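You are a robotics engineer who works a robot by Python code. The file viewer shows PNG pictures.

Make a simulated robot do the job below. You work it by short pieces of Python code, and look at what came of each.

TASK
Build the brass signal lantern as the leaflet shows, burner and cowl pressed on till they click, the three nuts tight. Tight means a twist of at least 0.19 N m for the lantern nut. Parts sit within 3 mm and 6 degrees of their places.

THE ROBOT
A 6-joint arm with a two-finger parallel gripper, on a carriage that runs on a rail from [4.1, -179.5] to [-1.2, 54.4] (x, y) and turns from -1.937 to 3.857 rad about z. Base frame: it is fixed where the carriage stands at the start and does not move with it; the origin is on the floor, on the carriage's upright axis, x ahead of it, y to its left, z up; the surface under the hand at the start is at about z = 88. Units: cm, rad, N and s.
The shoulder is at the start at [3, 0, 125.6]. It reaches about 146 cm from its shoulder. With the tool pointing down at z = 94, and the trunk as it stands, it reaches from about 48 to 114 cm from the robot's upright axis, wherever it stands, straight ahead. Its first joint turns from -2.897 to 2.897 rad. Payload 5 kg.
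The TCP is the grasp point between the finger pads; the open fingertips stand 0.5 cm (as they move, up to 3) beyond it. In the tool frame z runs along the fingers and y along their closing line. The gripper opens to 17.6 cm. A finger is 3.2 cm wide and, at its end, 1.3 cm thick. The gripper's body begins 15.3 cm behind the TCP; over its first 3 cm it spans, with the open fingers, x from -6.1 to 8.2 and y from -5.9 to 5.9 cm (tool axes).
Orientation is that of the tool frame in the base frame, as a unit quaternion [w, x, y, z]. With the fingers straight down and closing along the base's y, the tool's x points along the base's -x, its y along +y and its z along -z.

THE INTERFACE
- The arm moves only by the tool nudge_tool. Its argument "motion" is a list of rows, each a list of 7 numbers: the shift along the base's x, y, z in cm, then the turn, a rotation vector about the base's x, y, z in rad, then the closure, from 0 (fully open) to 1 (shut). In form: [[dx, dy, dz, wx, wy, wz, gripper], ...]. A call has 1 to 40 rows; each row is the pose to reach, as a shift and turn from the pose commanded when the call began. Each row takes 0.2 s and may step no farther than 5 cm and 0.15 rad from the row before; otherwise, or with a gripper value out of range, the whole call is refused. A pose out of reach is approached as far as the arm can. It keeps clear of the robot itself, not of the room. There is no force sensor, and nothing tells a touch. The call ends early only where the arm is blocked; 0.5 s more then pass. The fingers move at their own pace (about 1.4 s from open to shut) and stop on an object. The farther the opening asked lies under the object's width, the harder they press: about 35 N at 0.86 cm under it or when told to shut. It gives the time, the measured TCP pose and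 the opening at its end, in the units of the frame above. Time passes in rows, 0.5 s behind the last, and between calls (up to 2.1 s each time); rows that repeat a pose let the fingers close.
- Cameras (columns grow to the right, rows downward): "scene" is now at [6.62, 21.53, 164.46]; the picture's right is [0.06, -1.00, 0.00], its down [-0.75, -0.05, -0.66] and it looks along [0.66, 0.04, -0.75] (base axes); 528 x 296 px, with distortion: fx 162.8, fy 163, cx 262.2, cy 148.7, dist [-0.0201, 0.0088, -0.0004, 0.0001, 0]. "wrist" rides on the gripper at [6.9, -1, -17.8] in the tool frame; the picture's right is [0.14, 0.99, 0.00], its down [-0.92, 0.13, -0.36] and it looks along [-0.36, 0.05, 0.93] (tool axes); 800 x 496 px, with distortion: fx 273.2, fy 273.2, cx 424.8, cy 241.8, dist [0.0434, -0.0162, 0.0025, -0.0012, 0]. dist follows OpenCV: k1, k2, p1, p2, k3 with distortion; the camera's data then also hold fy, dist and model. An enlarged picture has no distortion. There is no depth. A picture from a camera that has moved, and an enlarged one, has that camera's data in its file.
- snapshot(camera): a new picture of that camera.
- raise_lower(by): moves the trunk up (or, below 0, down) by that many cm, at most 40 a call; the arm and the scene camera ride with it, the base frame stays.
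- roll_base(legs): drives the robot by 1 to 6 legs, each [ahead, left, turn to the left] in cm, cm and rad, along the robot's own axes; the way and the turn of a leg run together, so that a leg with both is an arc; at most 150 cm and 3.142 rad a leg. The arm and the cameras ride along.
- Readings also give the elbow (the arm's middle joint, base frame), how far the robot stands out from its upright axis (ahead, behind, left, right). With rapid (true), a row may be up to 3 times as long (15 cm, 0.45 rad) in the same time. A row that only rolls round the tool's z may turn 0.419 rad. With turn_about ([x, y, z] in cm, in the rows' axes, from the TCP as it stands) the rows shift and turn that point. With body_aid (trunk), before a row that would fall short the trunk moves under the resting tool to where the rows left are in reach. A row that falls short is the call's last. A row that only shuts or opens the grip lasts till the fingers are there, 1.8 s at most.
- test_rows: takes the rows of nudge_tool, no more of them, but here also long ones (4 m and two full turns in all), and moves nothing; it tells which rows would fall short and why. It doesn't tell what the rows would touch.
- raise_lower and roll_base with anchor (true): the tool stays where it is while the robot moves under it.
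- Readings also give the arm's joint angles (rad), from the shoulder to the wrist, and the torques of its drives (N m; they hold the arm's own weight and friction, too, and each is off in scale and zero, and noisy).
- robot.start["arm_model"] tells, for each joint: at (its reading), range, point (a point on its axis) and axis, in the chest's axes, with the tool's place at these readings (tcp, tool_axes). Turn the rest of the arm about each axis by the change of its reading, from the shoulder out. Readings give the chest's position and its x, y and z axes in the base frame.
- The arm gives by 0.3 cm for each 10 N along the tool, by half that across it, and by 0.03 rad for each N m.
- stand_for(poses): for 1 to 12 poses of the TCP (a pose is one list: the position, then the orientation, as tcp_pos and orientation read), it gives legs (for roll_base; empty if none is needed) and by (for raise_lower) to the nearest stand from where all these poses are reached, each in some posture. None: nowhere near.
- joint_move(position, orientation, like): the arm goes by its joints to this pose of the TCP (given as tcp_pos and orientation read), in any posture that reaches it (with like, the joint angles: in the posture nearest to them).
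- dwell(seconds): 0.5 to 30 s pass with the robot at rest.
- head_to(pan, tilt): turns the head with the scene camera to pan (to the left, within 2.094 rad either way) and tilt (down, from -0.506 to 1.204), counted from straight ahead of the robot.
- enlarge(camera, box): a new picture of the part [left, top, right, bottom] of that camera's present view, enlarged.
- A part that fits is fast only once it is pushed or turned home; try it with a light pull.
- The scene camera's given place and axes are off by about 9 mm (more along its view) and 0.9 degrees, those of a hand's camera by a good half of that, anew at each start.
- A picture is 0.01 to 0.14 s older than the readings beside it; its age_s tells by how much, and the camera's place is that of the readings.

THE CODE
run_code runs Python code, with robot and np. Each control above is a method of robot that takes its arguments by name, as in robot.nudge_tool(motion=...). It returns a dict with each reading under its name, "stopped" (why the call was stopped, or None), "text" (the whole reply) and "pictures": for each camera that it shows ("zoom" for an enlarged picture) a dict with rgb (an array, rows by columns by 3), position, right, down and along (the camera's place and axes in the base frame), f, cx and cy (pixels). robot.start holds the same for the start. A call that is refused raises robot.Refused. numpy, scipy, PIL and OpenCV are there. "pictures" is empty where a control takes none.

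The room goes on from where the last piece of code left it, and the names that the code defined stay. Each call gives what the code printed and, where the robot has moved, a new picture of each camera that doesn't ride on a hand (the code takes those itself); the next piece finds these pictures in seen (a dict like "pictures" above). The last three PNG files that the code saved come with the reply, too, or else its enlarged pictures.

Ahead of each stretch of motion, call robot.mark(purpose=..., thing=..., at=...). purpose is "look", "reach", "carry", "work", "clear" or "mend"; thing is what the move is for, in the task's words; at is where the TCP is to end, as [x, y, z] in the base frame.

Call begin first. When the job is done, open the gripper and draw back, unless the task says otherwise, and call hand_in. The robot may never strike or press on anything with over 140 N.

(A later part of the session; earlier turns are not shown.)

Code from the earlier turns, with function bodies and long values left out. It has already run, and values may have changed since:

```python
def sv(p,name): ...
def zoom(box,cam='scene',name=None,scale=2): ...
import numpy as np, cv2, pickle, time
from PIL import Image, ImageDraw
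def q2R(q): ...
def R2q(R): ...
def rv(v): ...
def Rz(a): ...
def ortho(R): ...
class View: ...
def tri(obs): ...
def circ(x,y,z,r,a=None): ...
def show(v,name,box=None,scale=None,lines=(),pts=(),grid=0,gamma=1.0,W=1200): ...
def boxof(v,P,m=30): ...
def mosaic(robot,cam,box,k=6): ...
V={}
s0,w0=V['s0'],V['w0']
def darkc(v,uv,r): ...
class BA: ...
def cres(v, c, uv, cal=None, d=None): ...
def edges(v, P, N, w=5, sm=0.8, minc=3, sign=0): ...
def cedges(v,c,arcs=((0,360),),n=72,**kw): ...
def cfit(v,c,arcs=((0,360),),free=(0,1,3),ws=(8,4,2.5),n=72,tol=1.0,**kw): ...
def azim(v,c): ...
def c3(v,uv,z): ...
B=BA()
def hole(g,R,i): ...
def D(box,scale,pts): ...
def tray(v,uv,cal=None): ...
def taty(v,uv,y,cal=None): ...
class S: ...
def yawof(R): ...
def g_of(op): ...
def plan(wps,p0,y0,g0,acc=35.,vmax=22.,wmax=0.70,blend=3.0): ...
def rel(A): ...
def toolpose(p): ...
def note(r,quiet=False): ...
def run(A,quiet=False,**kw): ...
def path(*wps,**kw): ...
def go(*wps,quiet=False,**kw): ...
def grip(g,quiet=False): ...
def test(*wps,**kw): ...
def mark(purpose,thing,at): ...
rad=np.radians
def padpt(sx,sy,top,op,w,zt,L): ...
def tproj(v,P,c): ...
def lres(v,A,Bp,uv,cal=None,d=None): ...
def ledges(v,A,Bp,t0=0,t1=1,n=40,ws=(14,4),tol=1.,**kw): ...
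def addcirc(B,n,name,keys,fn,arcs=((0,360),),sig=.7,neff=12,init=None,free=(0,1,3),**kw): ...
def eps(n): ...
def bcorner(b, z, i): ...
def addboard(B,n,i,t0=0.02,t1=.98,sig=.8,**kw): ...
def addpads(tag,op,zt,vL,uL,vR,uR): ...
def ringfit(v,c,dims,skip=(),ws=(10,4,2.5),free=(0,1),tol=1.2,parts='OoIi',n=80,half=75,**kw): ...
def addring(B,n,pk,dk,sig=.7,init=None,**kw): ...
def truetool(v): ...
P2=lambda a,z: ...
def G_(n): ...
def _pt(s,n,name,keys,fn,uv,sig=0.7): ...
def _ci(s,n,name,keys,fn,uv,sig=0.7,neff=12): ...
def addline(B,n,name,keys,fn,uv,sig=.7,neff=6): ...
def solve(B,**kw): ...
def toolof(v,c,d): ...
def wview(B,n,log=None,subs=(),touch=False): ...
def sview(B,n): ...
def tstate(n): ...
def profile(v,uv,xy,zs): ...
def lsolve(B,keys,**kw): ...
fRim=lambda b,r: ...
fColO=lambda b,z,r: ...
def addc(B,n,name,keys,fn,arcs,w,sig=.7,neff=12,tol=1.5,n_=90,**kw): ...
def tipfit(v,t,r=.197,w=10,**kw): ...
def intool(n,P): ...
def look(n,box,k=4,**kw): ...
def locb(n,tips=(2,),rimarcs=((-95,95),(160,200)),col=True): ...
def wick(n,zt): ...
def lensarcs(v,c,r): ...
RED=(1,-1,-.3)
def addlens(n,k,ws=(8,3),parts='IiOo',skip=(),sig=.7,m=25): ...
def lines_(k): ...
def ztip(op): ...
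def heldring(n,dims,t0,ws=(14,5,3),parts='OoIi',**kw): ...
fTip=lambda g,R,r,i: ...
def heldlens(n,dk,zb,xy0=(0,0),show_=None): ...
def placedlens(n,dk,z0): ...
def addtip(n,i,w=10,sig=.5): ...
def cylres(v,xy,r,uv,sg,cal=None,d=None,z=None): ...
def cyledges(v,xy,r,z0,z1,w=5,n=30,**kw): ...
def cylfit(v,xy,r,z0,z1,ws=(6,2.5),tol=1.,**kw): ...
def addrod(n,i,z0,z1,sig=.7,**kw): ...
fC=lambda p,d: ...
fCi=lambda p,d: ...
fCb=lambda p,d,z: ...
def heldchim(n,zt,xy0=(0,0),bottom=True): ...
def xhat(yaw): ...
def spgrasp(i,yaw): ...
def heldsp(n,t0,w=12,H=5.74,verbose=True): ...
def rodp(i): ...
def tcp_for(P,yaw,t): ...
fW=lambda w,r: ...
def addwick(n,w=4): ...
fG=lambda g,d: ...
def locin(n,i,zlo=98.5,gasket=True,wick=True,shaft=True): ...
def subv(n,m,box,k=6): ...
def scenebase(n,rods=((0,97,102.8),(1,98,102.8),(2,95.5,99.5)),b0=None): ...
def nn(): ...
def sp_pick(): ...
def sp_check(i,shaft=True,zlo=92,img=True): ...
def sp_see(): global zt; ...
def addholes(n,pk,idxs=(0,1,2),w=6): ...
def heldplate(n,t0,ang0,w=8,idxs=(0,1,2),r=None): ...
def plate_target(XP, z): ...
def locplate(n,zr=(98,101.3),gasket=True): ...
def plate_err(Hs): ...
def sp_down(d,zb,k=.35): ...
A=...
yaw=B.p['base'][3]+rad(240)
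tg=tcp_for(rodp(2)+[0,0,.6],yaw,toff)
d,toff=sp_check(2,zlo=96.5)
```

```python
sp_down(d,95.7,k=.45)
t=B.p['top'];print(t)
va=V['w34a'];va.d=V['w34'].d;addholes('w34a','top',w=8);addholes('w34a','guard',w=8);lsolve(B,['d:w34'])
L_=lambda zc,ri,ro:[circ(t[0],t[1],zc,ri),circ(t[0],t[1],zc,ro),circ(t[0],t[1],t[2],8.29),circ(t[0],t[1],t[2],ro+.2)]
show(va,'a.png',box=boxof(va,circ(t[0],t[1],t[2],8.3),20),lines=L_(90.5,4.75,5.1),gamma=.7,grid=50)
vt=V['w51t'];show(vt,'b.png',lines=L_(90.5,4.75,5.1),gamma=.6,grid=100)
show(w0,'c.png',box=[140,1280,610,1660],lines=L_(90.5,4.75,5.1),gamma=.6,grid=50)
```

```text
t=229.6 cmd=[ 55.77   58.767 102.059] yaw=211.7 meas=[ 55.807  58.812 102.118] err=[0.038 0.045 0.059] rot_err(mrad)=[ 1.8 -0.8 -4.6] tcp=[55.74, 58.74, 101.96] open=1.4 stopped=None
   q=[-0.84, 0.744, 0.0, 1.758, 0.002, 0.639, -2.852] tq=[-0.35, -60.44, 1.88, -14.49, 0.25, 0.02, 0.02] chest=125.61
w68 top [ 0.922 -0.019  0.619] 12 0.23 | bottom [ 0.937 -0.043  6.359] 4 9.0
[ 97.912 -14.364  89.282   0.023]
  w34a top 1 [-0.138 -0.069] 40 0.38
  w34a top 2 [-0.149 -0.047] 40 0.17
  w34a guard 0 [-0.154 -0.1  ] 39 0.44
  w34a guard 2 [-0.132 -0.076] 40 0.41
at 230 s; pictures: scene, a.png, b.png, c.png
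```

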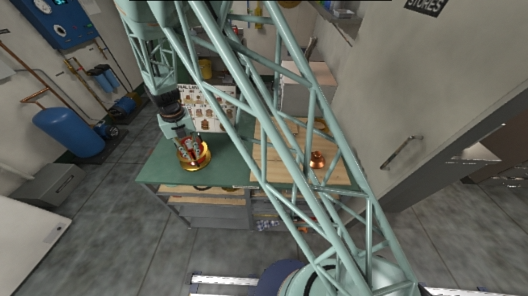

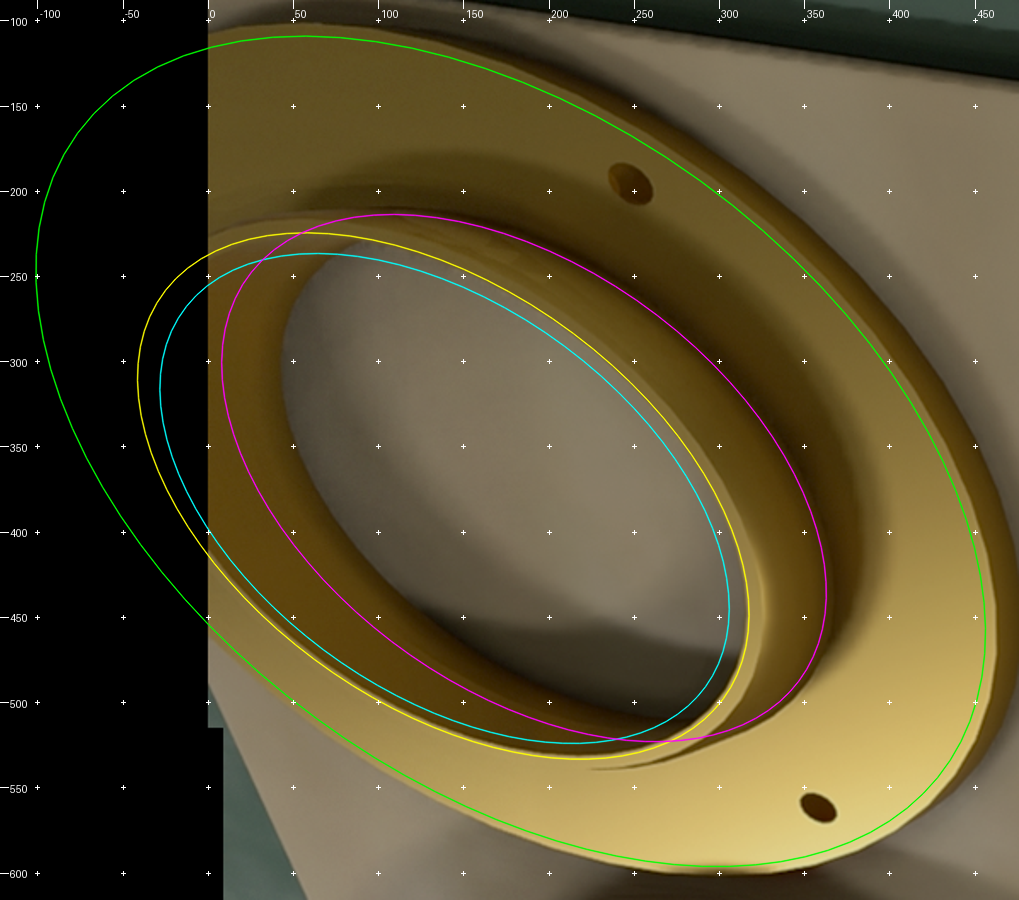

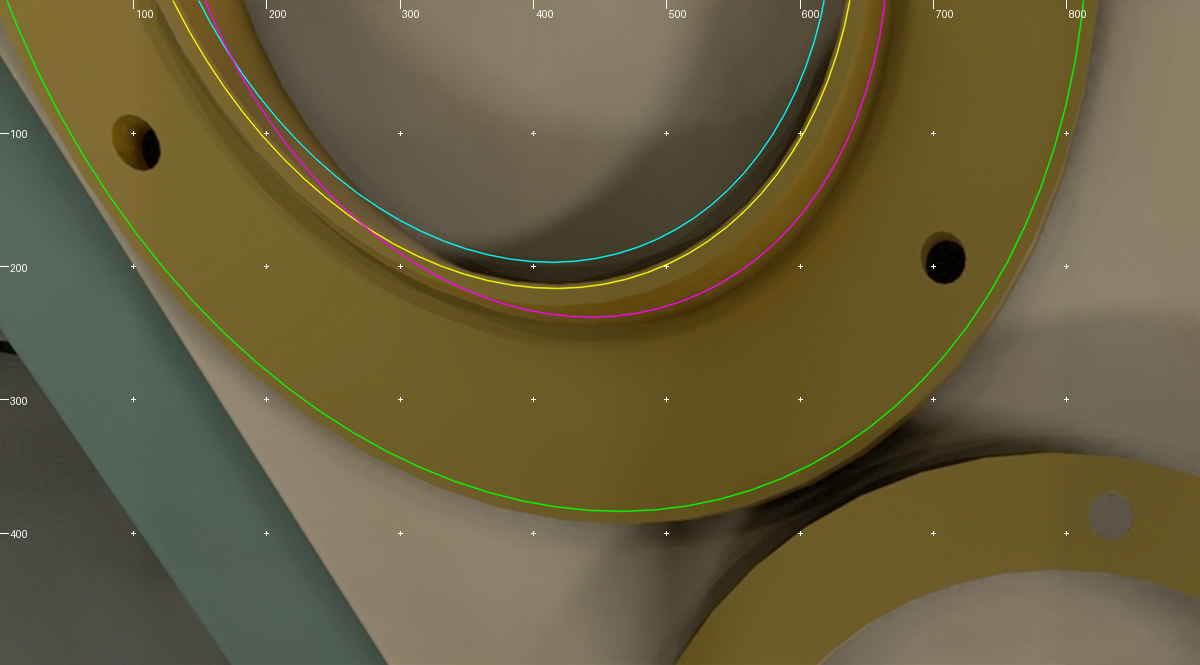

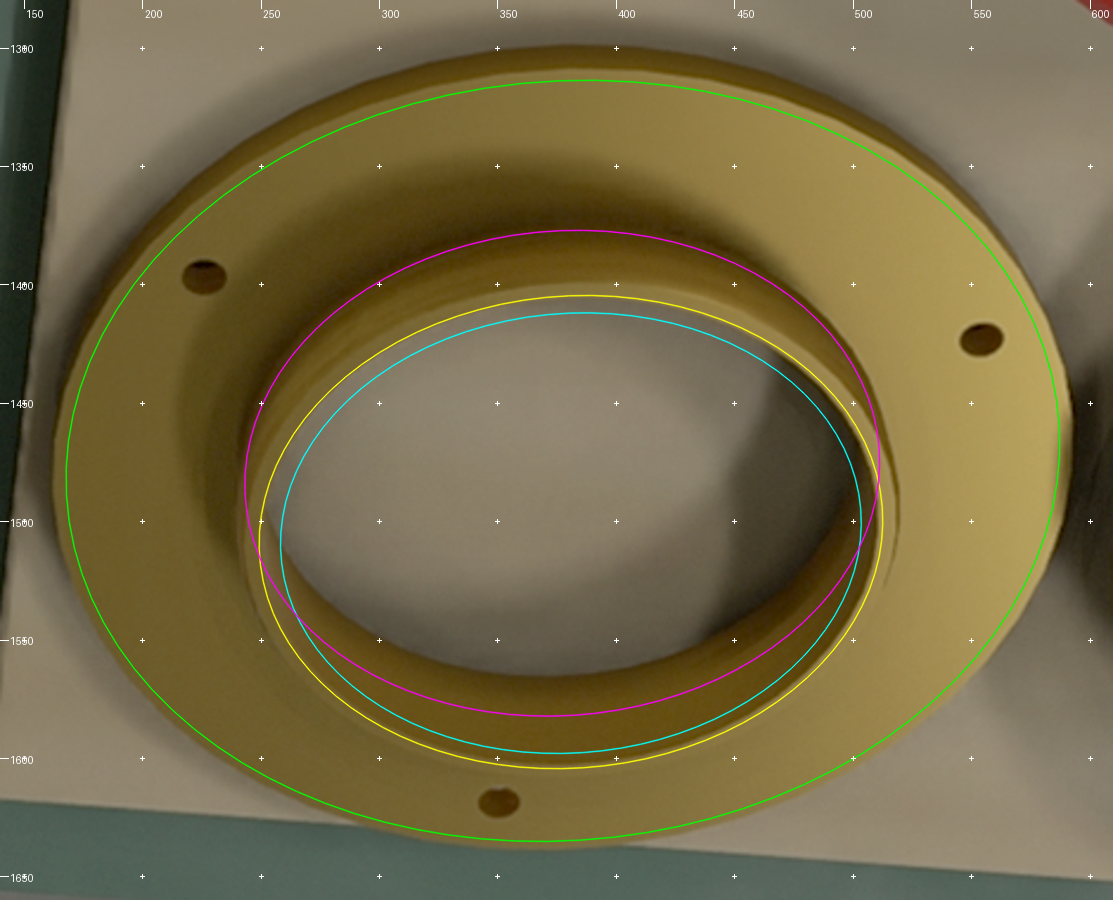

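```python
solve(B);t=B.p['top'].copy();print(t);yaw=t[3]+rad(60)
tg=np.r_[t[:2],t[2]+.28+2.61]
mark('reach','top plate',tg)
A=path(dict(p=np.r_[S.p[:2],109],v=12,b=2.5),dict(p=[58,51,109],yaw=S.yaw-.25,b=3),dict(p=[92,-6,104],yaw=yaw+.1,g=g_of(13.2),b=6),dict(p=np.r_[tg[:2],100],yaw=yaw,b=3),dict(p=tg,v=7))
print(len(A));run(A)
n=nn();v=look(n,[270,95,570,345]);print(n);addholes(n,'top',w=9);lsolve(B,['d:'+n]);p,R=tstate(n);tt=intool(n,B.p['top']);print(tt)
show(v,'a.png',pts=eps(n),lines=[circ(t[0],t[1],90.45,5.0),circ(t[0],t[1],90.45,5.3)],gamma=.7)
m='s'+n;V[m]=mosaic(robot,'scene',[160,125,248,174]);sview(B,m);lsolve(B,['d:'+m]);x,e=scenebase(m,rods=((0,101.7,102.9),(1,101.7,102.9),(2,101.7,102.9)));show(V[m],'b.png',box=[40,0,330,290],gamma=.8)
```

```text
cost 703.4 its 2
[ 97.907 -14.373  89.29    0.023]
31
t=237.0 cmd=[ 97.907 -14.373  92.18 ] yaw=61.3 meas=[ 98.055 -14.436  92.065] err=[ 0.148 -0.063 -0.115] rot_err(mrad)=[-1.   3.5  3.3] tcp=[98.1, -14.32, 92.12] open=13.2 stopped=None
   q=[0.15, 1.049, 0.0, 1.267, -0.002, 0.829, -1.222] tq=[-0.43, -74.69, 2.29, -16.28, 0.14, -0.05, -0.06] chest=125.61
w69
  w69 top 0 [0.019 0.044] 40 0.18
  w69 top 1 [0.023 0.041] 40 0.13
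  w69 top 2 [0.029 0.048] 37 0.24
w69 true [ 98.025 -14.411  92.128] true-cmd [ 0.118 -0.037 -0.052] rot mrad [-0.8  3.6  2.9] | read-cmd [ 0.193  0.053 -0.06 ]
[0.017 0.113 2.839]
sw69 scene base [62.925 63.139 -0.498] inl 122 / 141 [22, 21, 40] 45 13
at 237 s; pictures: scene, a.png, b.png
```

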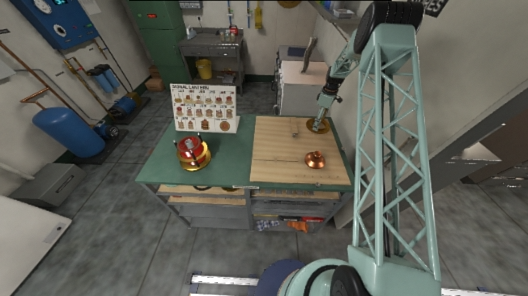

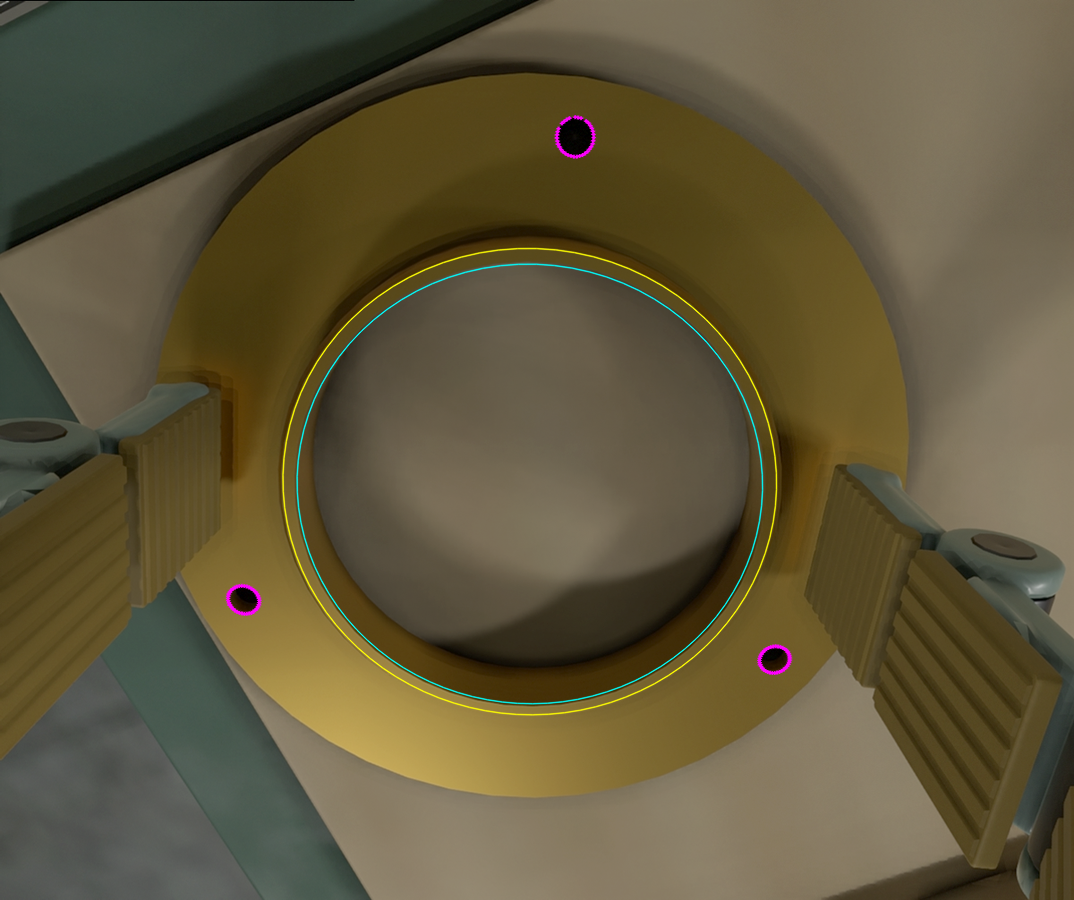

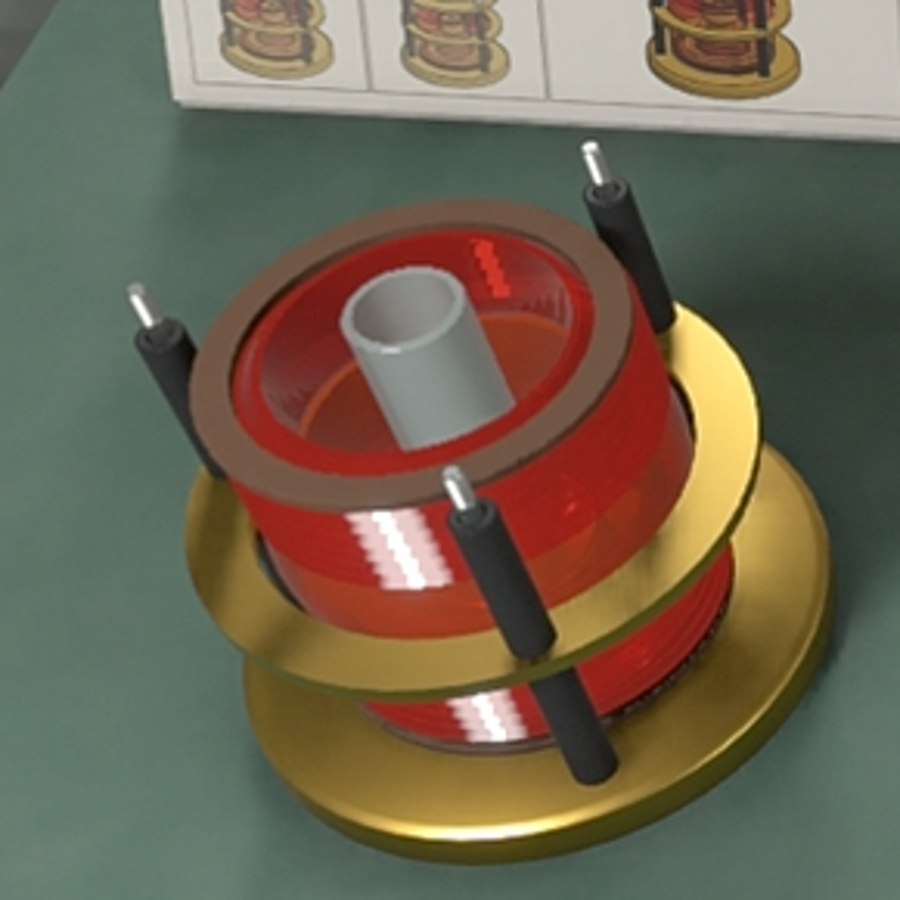

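```python
b=B.p['base']
B.par('chT',[b[0]-.02,b[1]-.08,102.68]);B.par('lipT',[b[0]-.05,b[1]-.1,101.42,4.31])
fCh=lambda c,d:[c[0],c[1],c[2],d[1]];fL=lambda c:c
def addinner(n,w=5,lip=True):
    addc(B,n,'chT',['chT','chimd'],fCh,[(0,360)],w,sig=.8,minc=1.5,n_=60)
    if lip:
        a,h=lensarcs(V[n],B.p['lipT'],4.31);addc(B,n,'lipT',['lipT'],fL,[(a-h+10,a+h-10)],w,sig=.8,col=RED,minc=2,n_=140)
for m in('w54','w55','w56'): addinner(m,7)
for m in('w59','w63','w67'): addinner(m,5,False)
solve(B);B.pr('chT','lipT','chimd','base');B.rep(3,'w')
grip(g_of(9.8))
n=nn();v=look(n,[270,95,570,345],touch=True)
h0=intool('w69',hole(B.p['top'],B.p['Rrod'],0))-intool('w69',B.p['top']);XP,Hs,e=heldplate(n,[tt[0],0,tt[2]],np.arctan2(h0[1],h0[0]));print(np.degrees(XP[3]))
show(v,'a.png',pts=[e],gamma=.7)
```

```text
w54 chT: 60/60 shift [ 0.051 -0.014  0.006]
  w54 lipT: 32/33 shift [0.044 0.025 0.002]
  w55 chT: 60/60 shift [ 0.054 -0.01   0.007]
  w55 lipT: 33/33 shift [0.047 0.027 0.004]
  w56 chT: 60/60 shift [ 0.065 -0.002  0.011]
  w56 lipT: 32/32 shift [ 0.034  0.018 -0.009]
  w59 chT: 57/59 shift [ 0.001 -0.037  0.002]
  w63 chT: 58/60 shift [ 0.002 -0.044  0.002]
  w67 chT: 53/59 shift [ 0.01  -0.035 -0.   ]
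cost 720.0 its 3
base [ 62.896  63.137 103.224  -0.494] +- [0.015 0.015 0.128 0.001]
chimd [1.68  1.392] +- [0.007 0.002]
chT [ 62.883  63.018 102.798] +- [0.015 0.015 0.128]
lipT [ 62.879  63.054 101.435   4.302] +- [0.035 0.026 0.144 0.028]
t=237.7 cmd=[ 97.907 -14.373  92.18 ] yaw=61.3 meas=[ 98.002 -14.427  92.084] err=[ 0.095 -0.053 -0.096] rot_err(mrad)=[-1.   3.8  3. ] tcp=[98.05, -14.3, 92.14] open=10.78 stopped=None
   q=[0.15, 1.049, 0.0, 1.269, -0.002, 0.829, -1.222] tq=[0.78, -74.85, 1.84, -18.46, 0.22, 0.59, 0.03] chest=125.61
w70 plate in tool [ 0.013 -0.02   2.901 -2.093  0.003 -0.011] holes [(0, 31), (1, 40), (2, 39)] res 3.29
-119.91387993893917
at 238 s; pictures: scene, a.png
```

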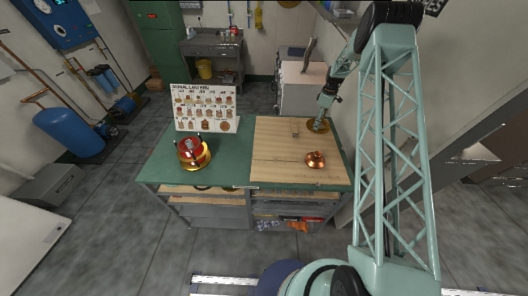

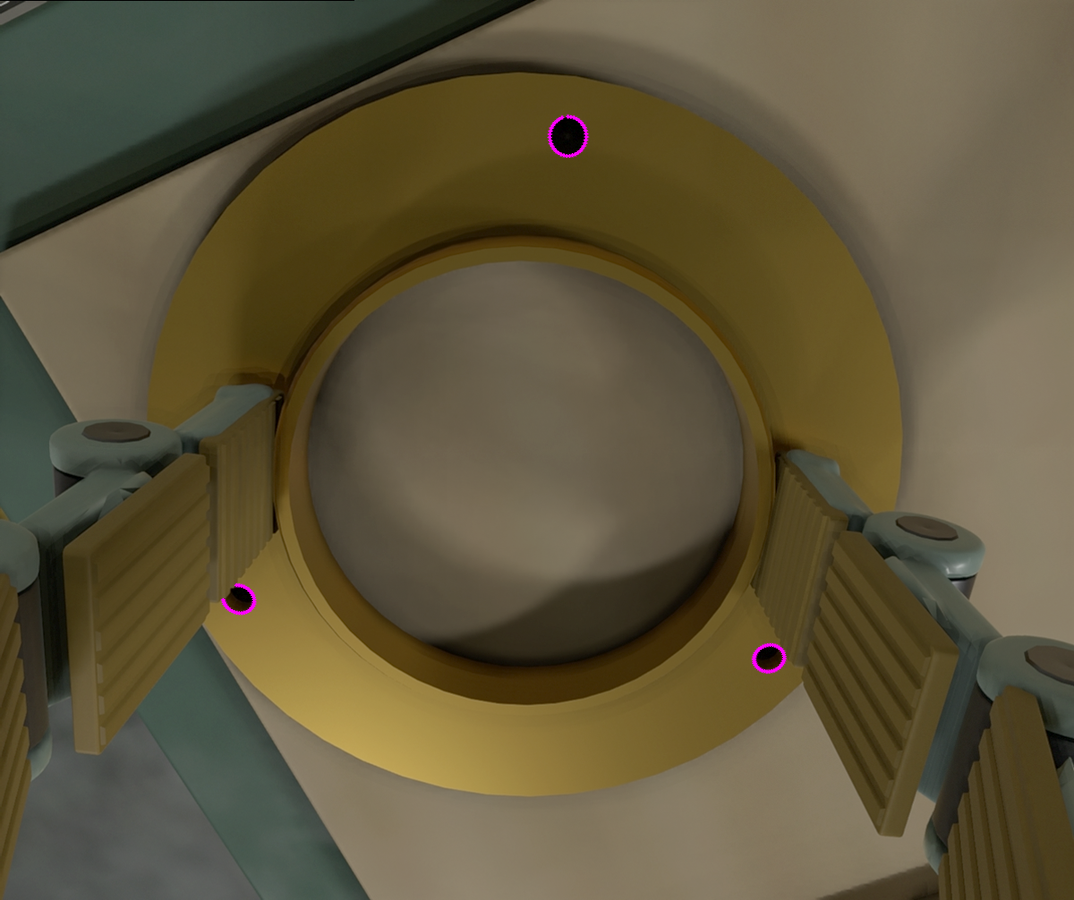

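```python
b=B.p['base']; tg,yawP=plate_target(XP,b[2]+.6+.6); print(b,tg,np.degrees(yawP),S.p,np.degrees(S.yaw),S.g,S.op)
sv(S.w,'w.png')
r=robot.snapshot(camera='scene'); Image.fromarray(r['pictures']['scene']['rgb']).resize((1320,740),Image.BICUBIC).save('s.png')
wp=[dict(p=S.p+[0,0,4.5],v=12,b=3),dict(p=[72,28,111.5],yaw=yawP,b=10),dict(p=[tg[0],tg[1],111.0],b=3),dict(p=tg,v=8)]
test(*wp); print(path(*wp))
```

```text
[ 62.896  63.137 103.224  -0.494] [ 62.897  63.161 107.325] 31.78980804428402 [ 97.907 -14.373  92.18 ] 61.30266225225971 0.44349801249290166 10.78
27 rows: every row is in reach
[[ 97.907 -14.373  92.864   1.07    0.443]
 [ 97.896 -14.357  94.845   1.07    0.443]
 [ 97.358 -13.476  96.789   1.059   0.443]
 [ 96.185 -11.557  97.665   1.036   0.443]
 [ 94.38   -8.606  98.697   1.      0.443]
 [ 92.206  -5.05   99.941   0.957   0.443]
 [ 90.032  -1.493 101.185   0.913   0.443]
 [ 87.857   2.064 102.429   0.87    0.443]
 [ 85.683   5.62  103.673   0.827   0.443]
 [ 83.508   9.177 104.917   0.784   0.443]
 [ 81.334  12.734 106.161   0.74    0.443]
 [ 79.159  16.291 107.405   0.697   0.443]
 [ 76.984  19.848 108.649   0.654   0.443]
 [ 74.913  23.507 109.757   0.615   0.443]
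 [ 73.063  27.355 110.584   0.586   0.443]
 [ 71.454  31.36  111.118   0.566   0.443]
 [ 70.1    35.486 111.355   0.556   0.443]
 [ 68.974  39.688 111.334   0.555   0.443]
 [ 67.884  43.899 111.274   0.555   0.443]
 [ 66.793  48.11  111.214   0.555   0.443]
 [ 65.703  52.321 111.154   0.555   0.443]
 [ 64.616  56.52  111.094   0.555   0.443]
 [ 63.744  59.888 111.047   0.555   0.443]
 [ 63.197  62.001 110.948   0.555   0.443]
 [ 62.905  63.13  109.617   0.555   0.443]
 [ 62.897  63.161 108.01    0.555   0.443]
 [ 62.897  63.161 107.325   0.555   0.443]]
at 238 s; pictures: scene, w.png, s.png
```

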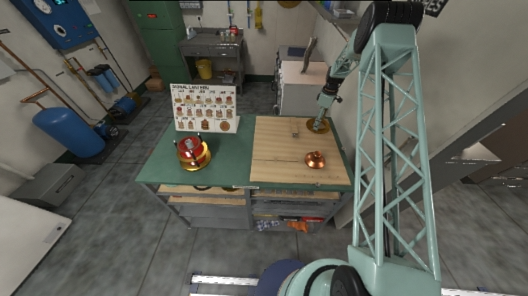

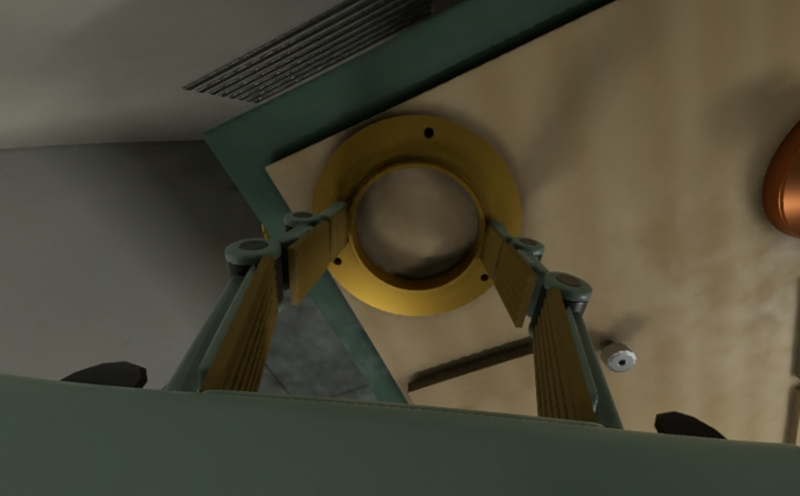

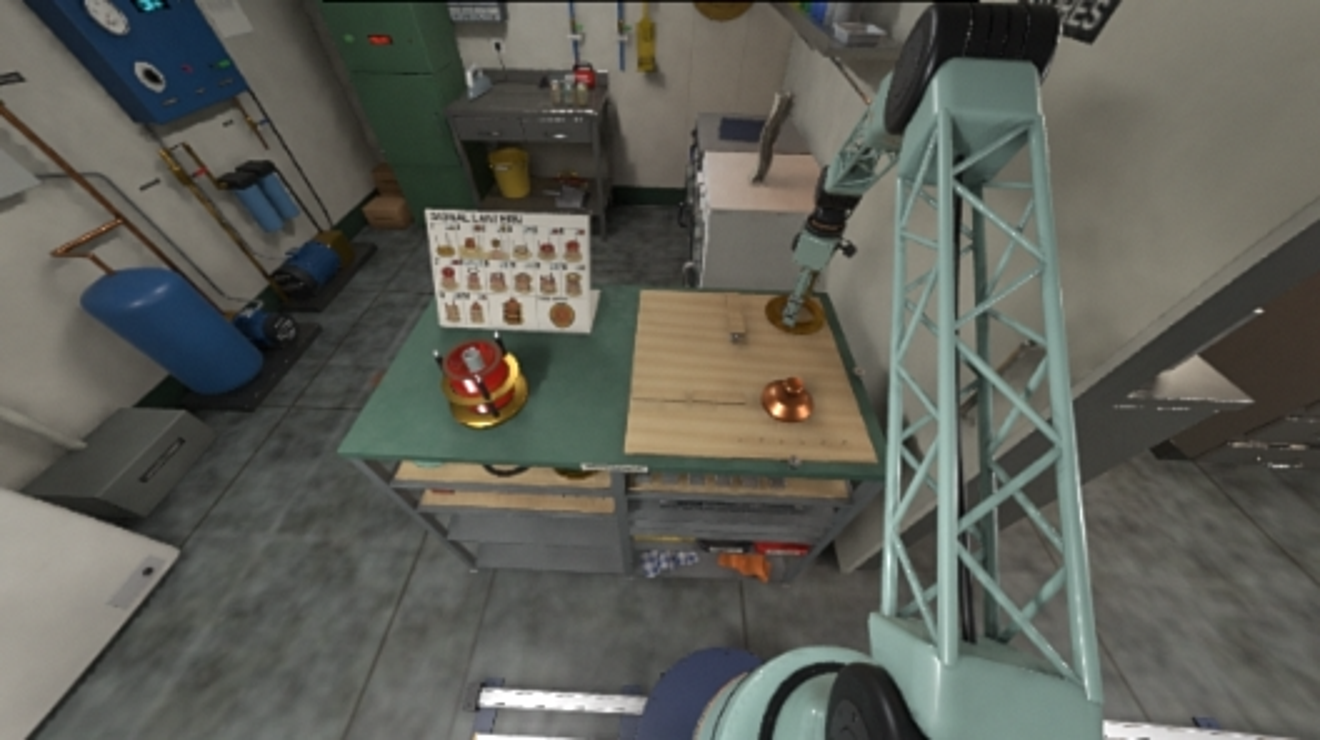

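```python
subv('w70','w70n',[560,310,690,395],k=6)
mark('carry','top plate',[tg[0],tg[1],104.9])
wp=[dict(p=S.p+[0,0,5.5],v=12,b=4),dict(p=[72,30,110.5],yaw=yawP,b=10),dict(p=[tg[0],tg[1],110.0],b=2.5),dict(p=tg,v=8)]
go(*wp); sv(S.w,'w.png')
n=nn(); look(n,[290,80,560,340],k=4); print(n)
addtip(n,2,8); addinner(n); lsolve(B,['d:'+n]); B.rep(2.5,n+'|'); tstate(n)
XP1,Hs,e=heldplate(n,XP,None); m,rot=plate_err(Hs)
show(V[n],'a.png',pts=[e]+eps(n))
```

```text
t=243.5 cmd=[ 62.897  63.161 107.325] yaw=31.8 meas=[ 62.838  63.219 107.292] err=[-0.058  0.058 -0.033] rot_err(mrad)=[ 0.3 -2.   3.8] tcp=[62.85, 63.2, 107.31] open=10.78 stopped=None
   q=[-0.813, 0.78, 0.0, 1.518, 0.0, 0.841, 0.257] tq=[-0.9, -71.85, 1.79, -19.69, 0.09, 0.19, -0.02] chest=125.61
w71
  w71 tip2: shift [ 0.039 -0.068] r 0.1918 40 0.12 ok
  w71 chT: 59/60 shift [ 0.031 -0.069 -0.002]
  w71 lipT: 32/32 shift [ 0.044 -0.064  0.007]
w71 true [ 62.819  63.263 107.329] true-cmd [-0.078  0.102  0.004] rot mrad [ 0.8 -1.4  3.5] | read-cmd [-0.047  0.039 -0.015]
w71 plate in tool [ 0.017 -0.018  2.879 -2.094  0.002 -0.006] holes [(0, 33), (1, 40), (2, 39)] res 3.25
holes-rods
 [[-0.062  0.136  1.269]
 [-0.114  0.103  1.239]
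 [-0.059  0.074  1.168]] mean [-0.078  0.105  1.225] rot mrad 4.8
at 244 s; pictures: scene, w.png, a.png
```

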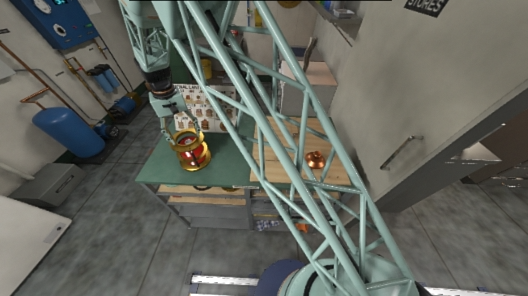

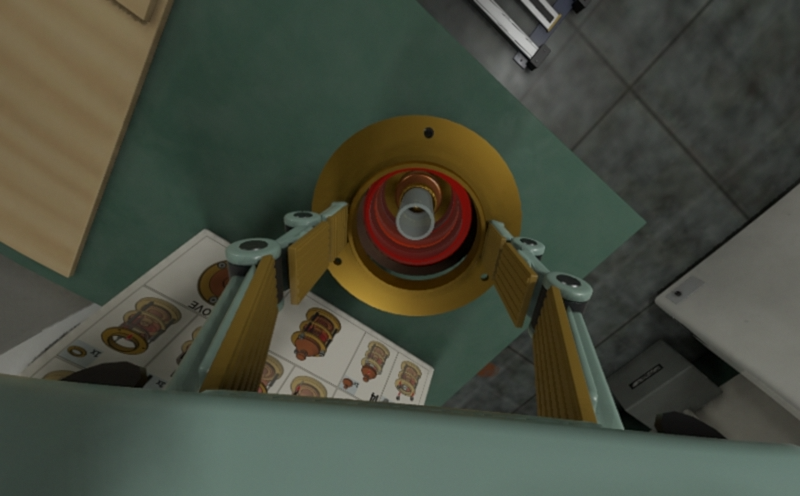

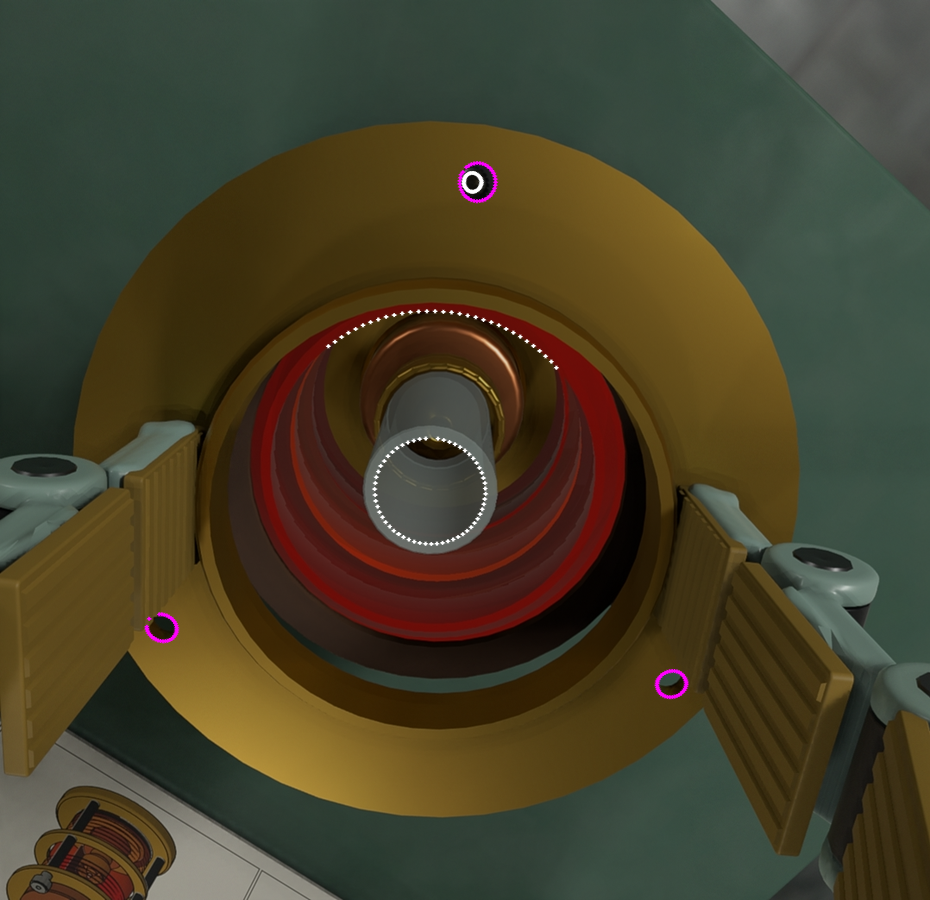

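```python
p=S.p-np.r_[m[:2]*.55,0.35]
go(dict(p=p,yaw=S.yaw-rot*.55,v=2))
n=nn(); look(n,[290,80,560,340],k=4); print(n)
addtip(n,2,8); addinner(n); lsolve(B,['d:'+n]); B.rep(2.5,n+'|'); tstate(n)
XP1,Hs,e=heldplate(n,XP1,None); m,rot=plate_err(Hs)
```

```text
t=244.4 cmd=[ 62.94   63.104 106.975] yaw=31.6 meas=[ 62.89   63.147 107.042] err=[-0.05   0.043  0.067] rot_err(mrad)=[ 0.3 -1.9 -3.1] tcp=[62.9, 63.22, 106.93] open=10.78 stopped=None
   q=[-0.813, 0.784, 0.0, 1.518, -0.002, 0.84, 0.264] tq=[-0.21, -71.99, 2.45, -19.29, 0.27, -0.03, -0.08] chest=125.61
w72
  w72 tip2: shift [ 0.036 -0.004] r 0.191 40 0.1 ok
  w72 chT: 59/60 shift [ 0.03  -0.011 -0.002]
  w72 lipT: 32/33 shift [ 0.039 -0.009  0.   ]
   w72|tip2 40 2.62 
w72 true [ 62.863  63.177 107.002] true-cmd [-0.077  0.073  0.027] rot mrad [-0.7 -0.5 -2.4] | read-cmd [-0.04   0.116 -0.045]
w72 plate in tool [ 0.018 -0.017  2.873 -2.094  0.002 -0.005] holes [(0, 33), (1, 36), (2, 40)] res 2.95
holes-rods
 [[-0.051 -0.011  0.944]
 [-0.01   0.014  0.903]
 [-0.052  0.037  0.865]] mean [-0.038  0.014  0.904] rot mrad -3.7
at 244 s; pictures: scene, 718_zoom.png, 719_zoom.png, 720_zoom.png
```

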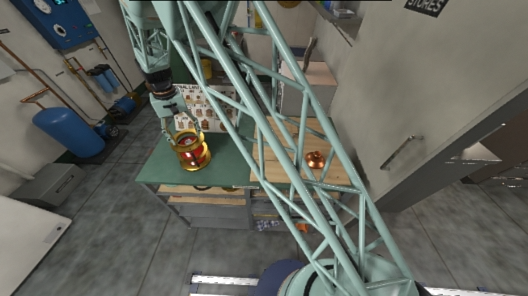

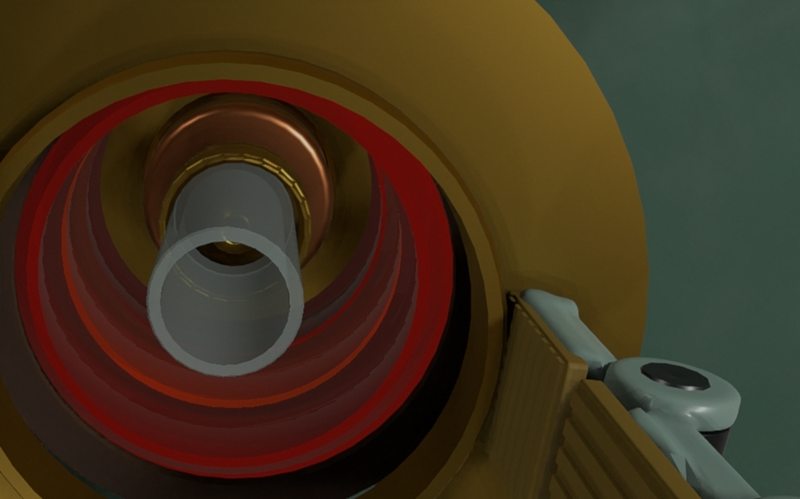

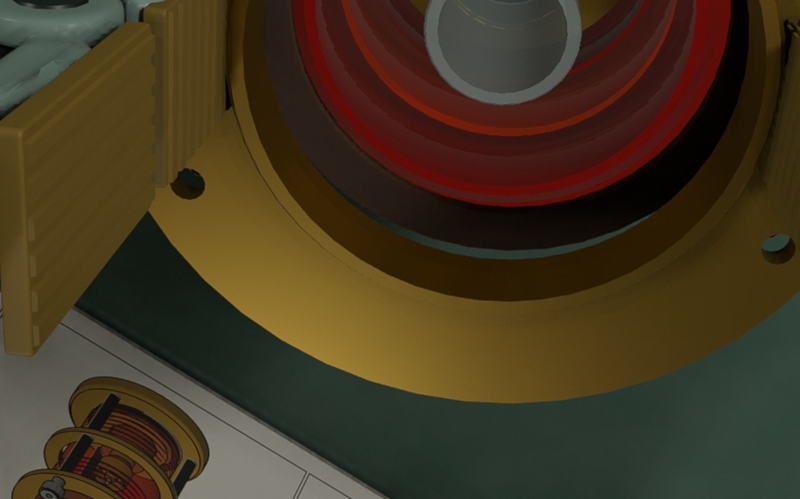

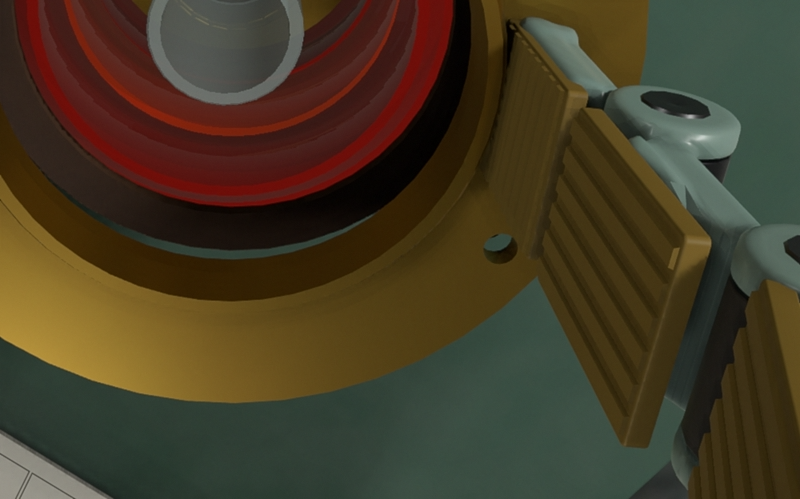

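```python
p=S.p+np.r_[.015,-.005,-2.15]
go(dict(p=p,yaw=S.yaw+.001,v=2))
n=nn(); look(n,[290,80,560,340],k=4,touch=True); print(n)
for i in range(3): addtip(n,i,8)
addinner(n); lsolve(B,['d:'+n]); B.rep(2.5,n+'|'); tstate(n)
XP2,Hs,e=heldplate(n,XP1,None); m,rot=plate_err(Hs); print(Hs)
show(V[n],'a.png'); sv(S.w,'w.png')
```

```text
t=245.9 cmd=[ 62.955  63.099 104.825] yaw=31.7 meas=[ 62.969  63.127 104.983] err=[0.014 0.028 0.158] rot_err(mrad)=[-0.   1.3 -3.1] tcp=[63.12, 63.12, 104.75] open=10.78 stopped=None
   q=[-0.812, 0.806, 0.0, 1.525, 0.002, 0.812, 0.26] tq=[0.81, -72.9, 2.03, -18.71, -0.08, -0.41, 0.06] chest=125.61
w73
  w73 tip0: shift [ 0.047 -0.077] r 0.1976 40 0.07 ok
  w73 tip1: shift [ 0.059 -0.075] r 0.1968 24 0.25 REJECTED
  w73 tip2: shift [ 0.061 -0.077] r 0.1968 40 0.05 ok
  w73 chT: 55/55 shift [ 0.054 -0.08  -0.002]
  w73 lipT: 32/32 shift [ 0.064 -0.072  0.007]
w73 true [ 62.989  63.201 104.867] true-cmd [0.034 0.103 0.042] rot mrad [ 0.5  2.4 -2.6] | read-cmd [ 0.165  0.021 -0.075]
w73 plate in tool [-10.034  -2.534   2.931  -0.557   0.002  -0.006] holes [(0, 21)] res 3.4
holes-rods
 [[ 0.144  0.043 -1.34 ]
 [17.567 -3.791 -1.282]
 [12.176 13.215 -1.311]] mean [ 9.962  3.156 -1.311] rot mrad -999.1
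[[ 69.555  59.673 101.884]
 [ 80.243  66.741 101.942]
 [ 68.778  72.464 101.913]]
at 246 s; pictures: scene, a.png, w.png
```

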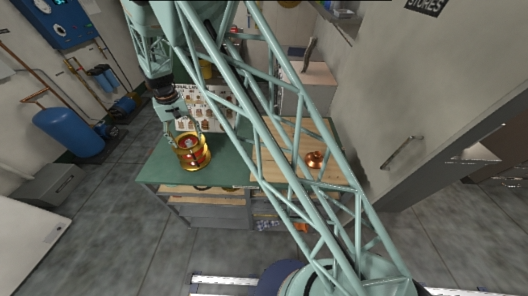

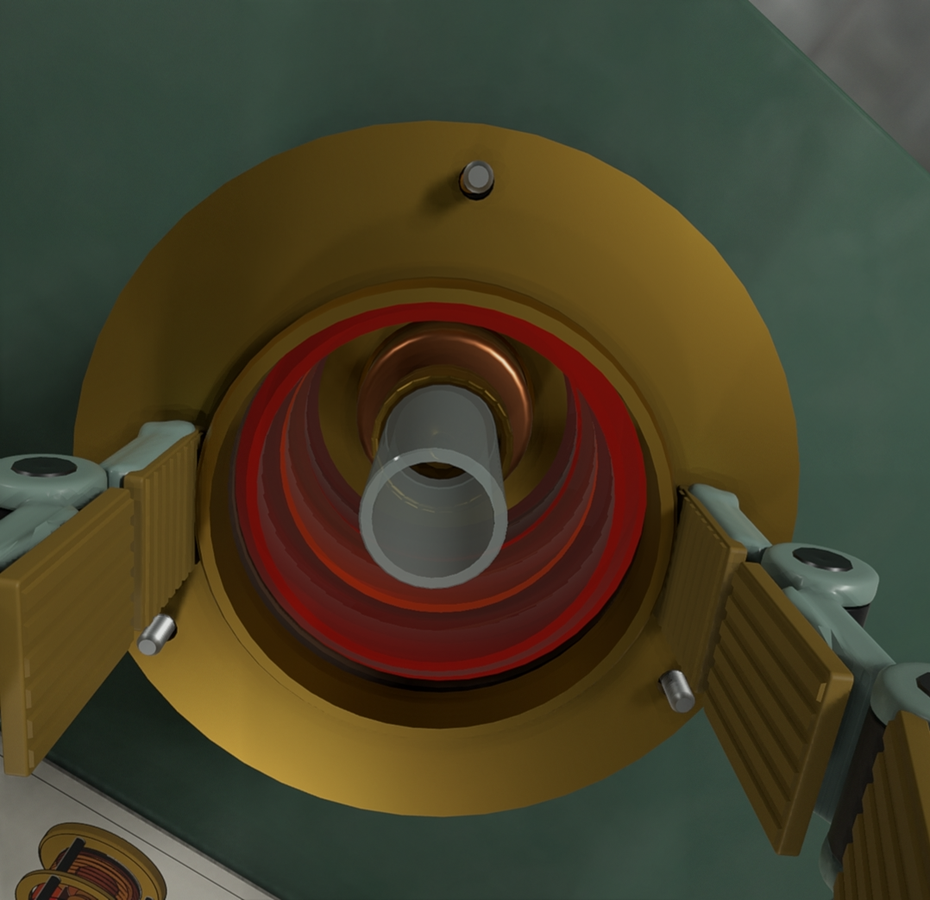

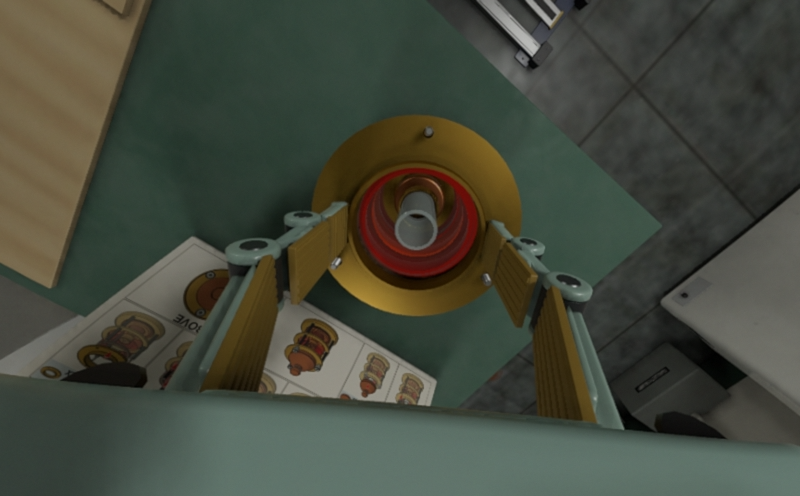

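```python
subv('w73','w73r',[300,230,380,290],k=6); 
B.pr('nut','znut','zb','rn')
def crop(n,P,m=2.2,s=400,gamma=.8,**kw):
    v=V[n]; u=v.proj(P); d=np.linalg.norm(v.pose()[0]-P); h=m*v.f/d
    return show(v,None,box=[u[0]-h,u[1]-h,u[0]+h,u[1]+h],scale=s/(2*h),gamma=gamma,**kw),d,np.degrees(np.arcsin((v.pose()[0]-P)[2]/d))
def sheet(items,name,cols=3,s=400):
    rows=(len(items)+cols-1)//cols; im=Image.new('RGB',(cols*s,rows*s))
    for i,(t,a) in enumerate(items):
        im.paste(a,((i%cols)*s,(i//cols)*s)); ImageDraw.Draw(im).text(((i%cols)*s+4,(i//cols)*s+4),t,fill='yellow')
    im.save(name)
it=[]
for n,P in [('w47n',[49.6,-6.4,89]),('w57n',[49.6,-6.4,89]),('w31a',[49.6,-6.4,89]),('w34a',[76.1,-26.7,89]),('w31b',[85.5,4.2,89.8]),('w51n',[85.5,4.2,89.8]),('w27a',[85.5,4.2,89.8]),('w70n',[85.5,4.2,89.8]),('w2',[49.6,-6.4,89])]:
    a,d,el=crop(n,np.array(P)); it.append((f'{n} d={d:.0f} el={el:.0f}',a))
sheet(it,'a.png'); show(V['w73r'],'b.png',W=900)
print([k for k in V])
```

```text
znut [89.974] +- [0.131]
zboard [88.653] +- [0.129]
nutA [49.491 -6.186] +- [0.032 0.033]
nutB [ 75.975 -26.544] +- [0.048 0.038]
['s0', 'w0', 'w0L', 'w0R', 's0G', 'w1', 'w1L', 'w1R', 'w1B', 'w2', 'w3', 'w4', 'w4b', 's1', 'w5', 'w6', 's2', 'w7', 's3', 's3b', 'w8', 's4', 'w9', 'w10', 's5', 'w11', 'w12', 's6', 'w13', 's7', 'w14', 'w14g', 's8', 'w15', 's9', 'w16', 'w17', 'w17w', 'w18', 'w19', 'w20', 'w21', 'w22', 'w23', 'w24', 'w25', 'w25b', 'w26', 'w27', 'w27a', 'w27b', 's10', 'w28', 'w29', 'w30', 'w31', 'w31a', 'w31b', 'w32', 'w33', 'w34', 'w34a', 'w34b', 'w35', 'w36', 'w36c', 'w37', 'w37c', 'w38', 'w38c', 'w39', 'w40', 'w41', 'w41c', 'w42', 'w42c', 's11', 'w43', 's12', 'w44', 'w45', 'w45c', 'w46', 'w46c', 'w47', 'sw47', 'w47n', 'w48', 'w49', 'w49c', 'w50', 'w50c', 'w51', 'w51t', 'w51n',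 'w52', 'w53', 'w54', 'w55', 'w56', 'w57', 'sw57', 'w57n', 'w58', 'w59', 'w59c', 'w60', 'w61', 'sw61', 'w62', 'w63', 'w63c', 'w64', 'w65', 'sw65', 'w66', 'w67', 'w67c', 'w68', 'w69', 'sw69', 'w70', 'w70n', 'w71', 'w72', 'w73', 'w73r']
at 246 s; pictures: a.png, b.png
```

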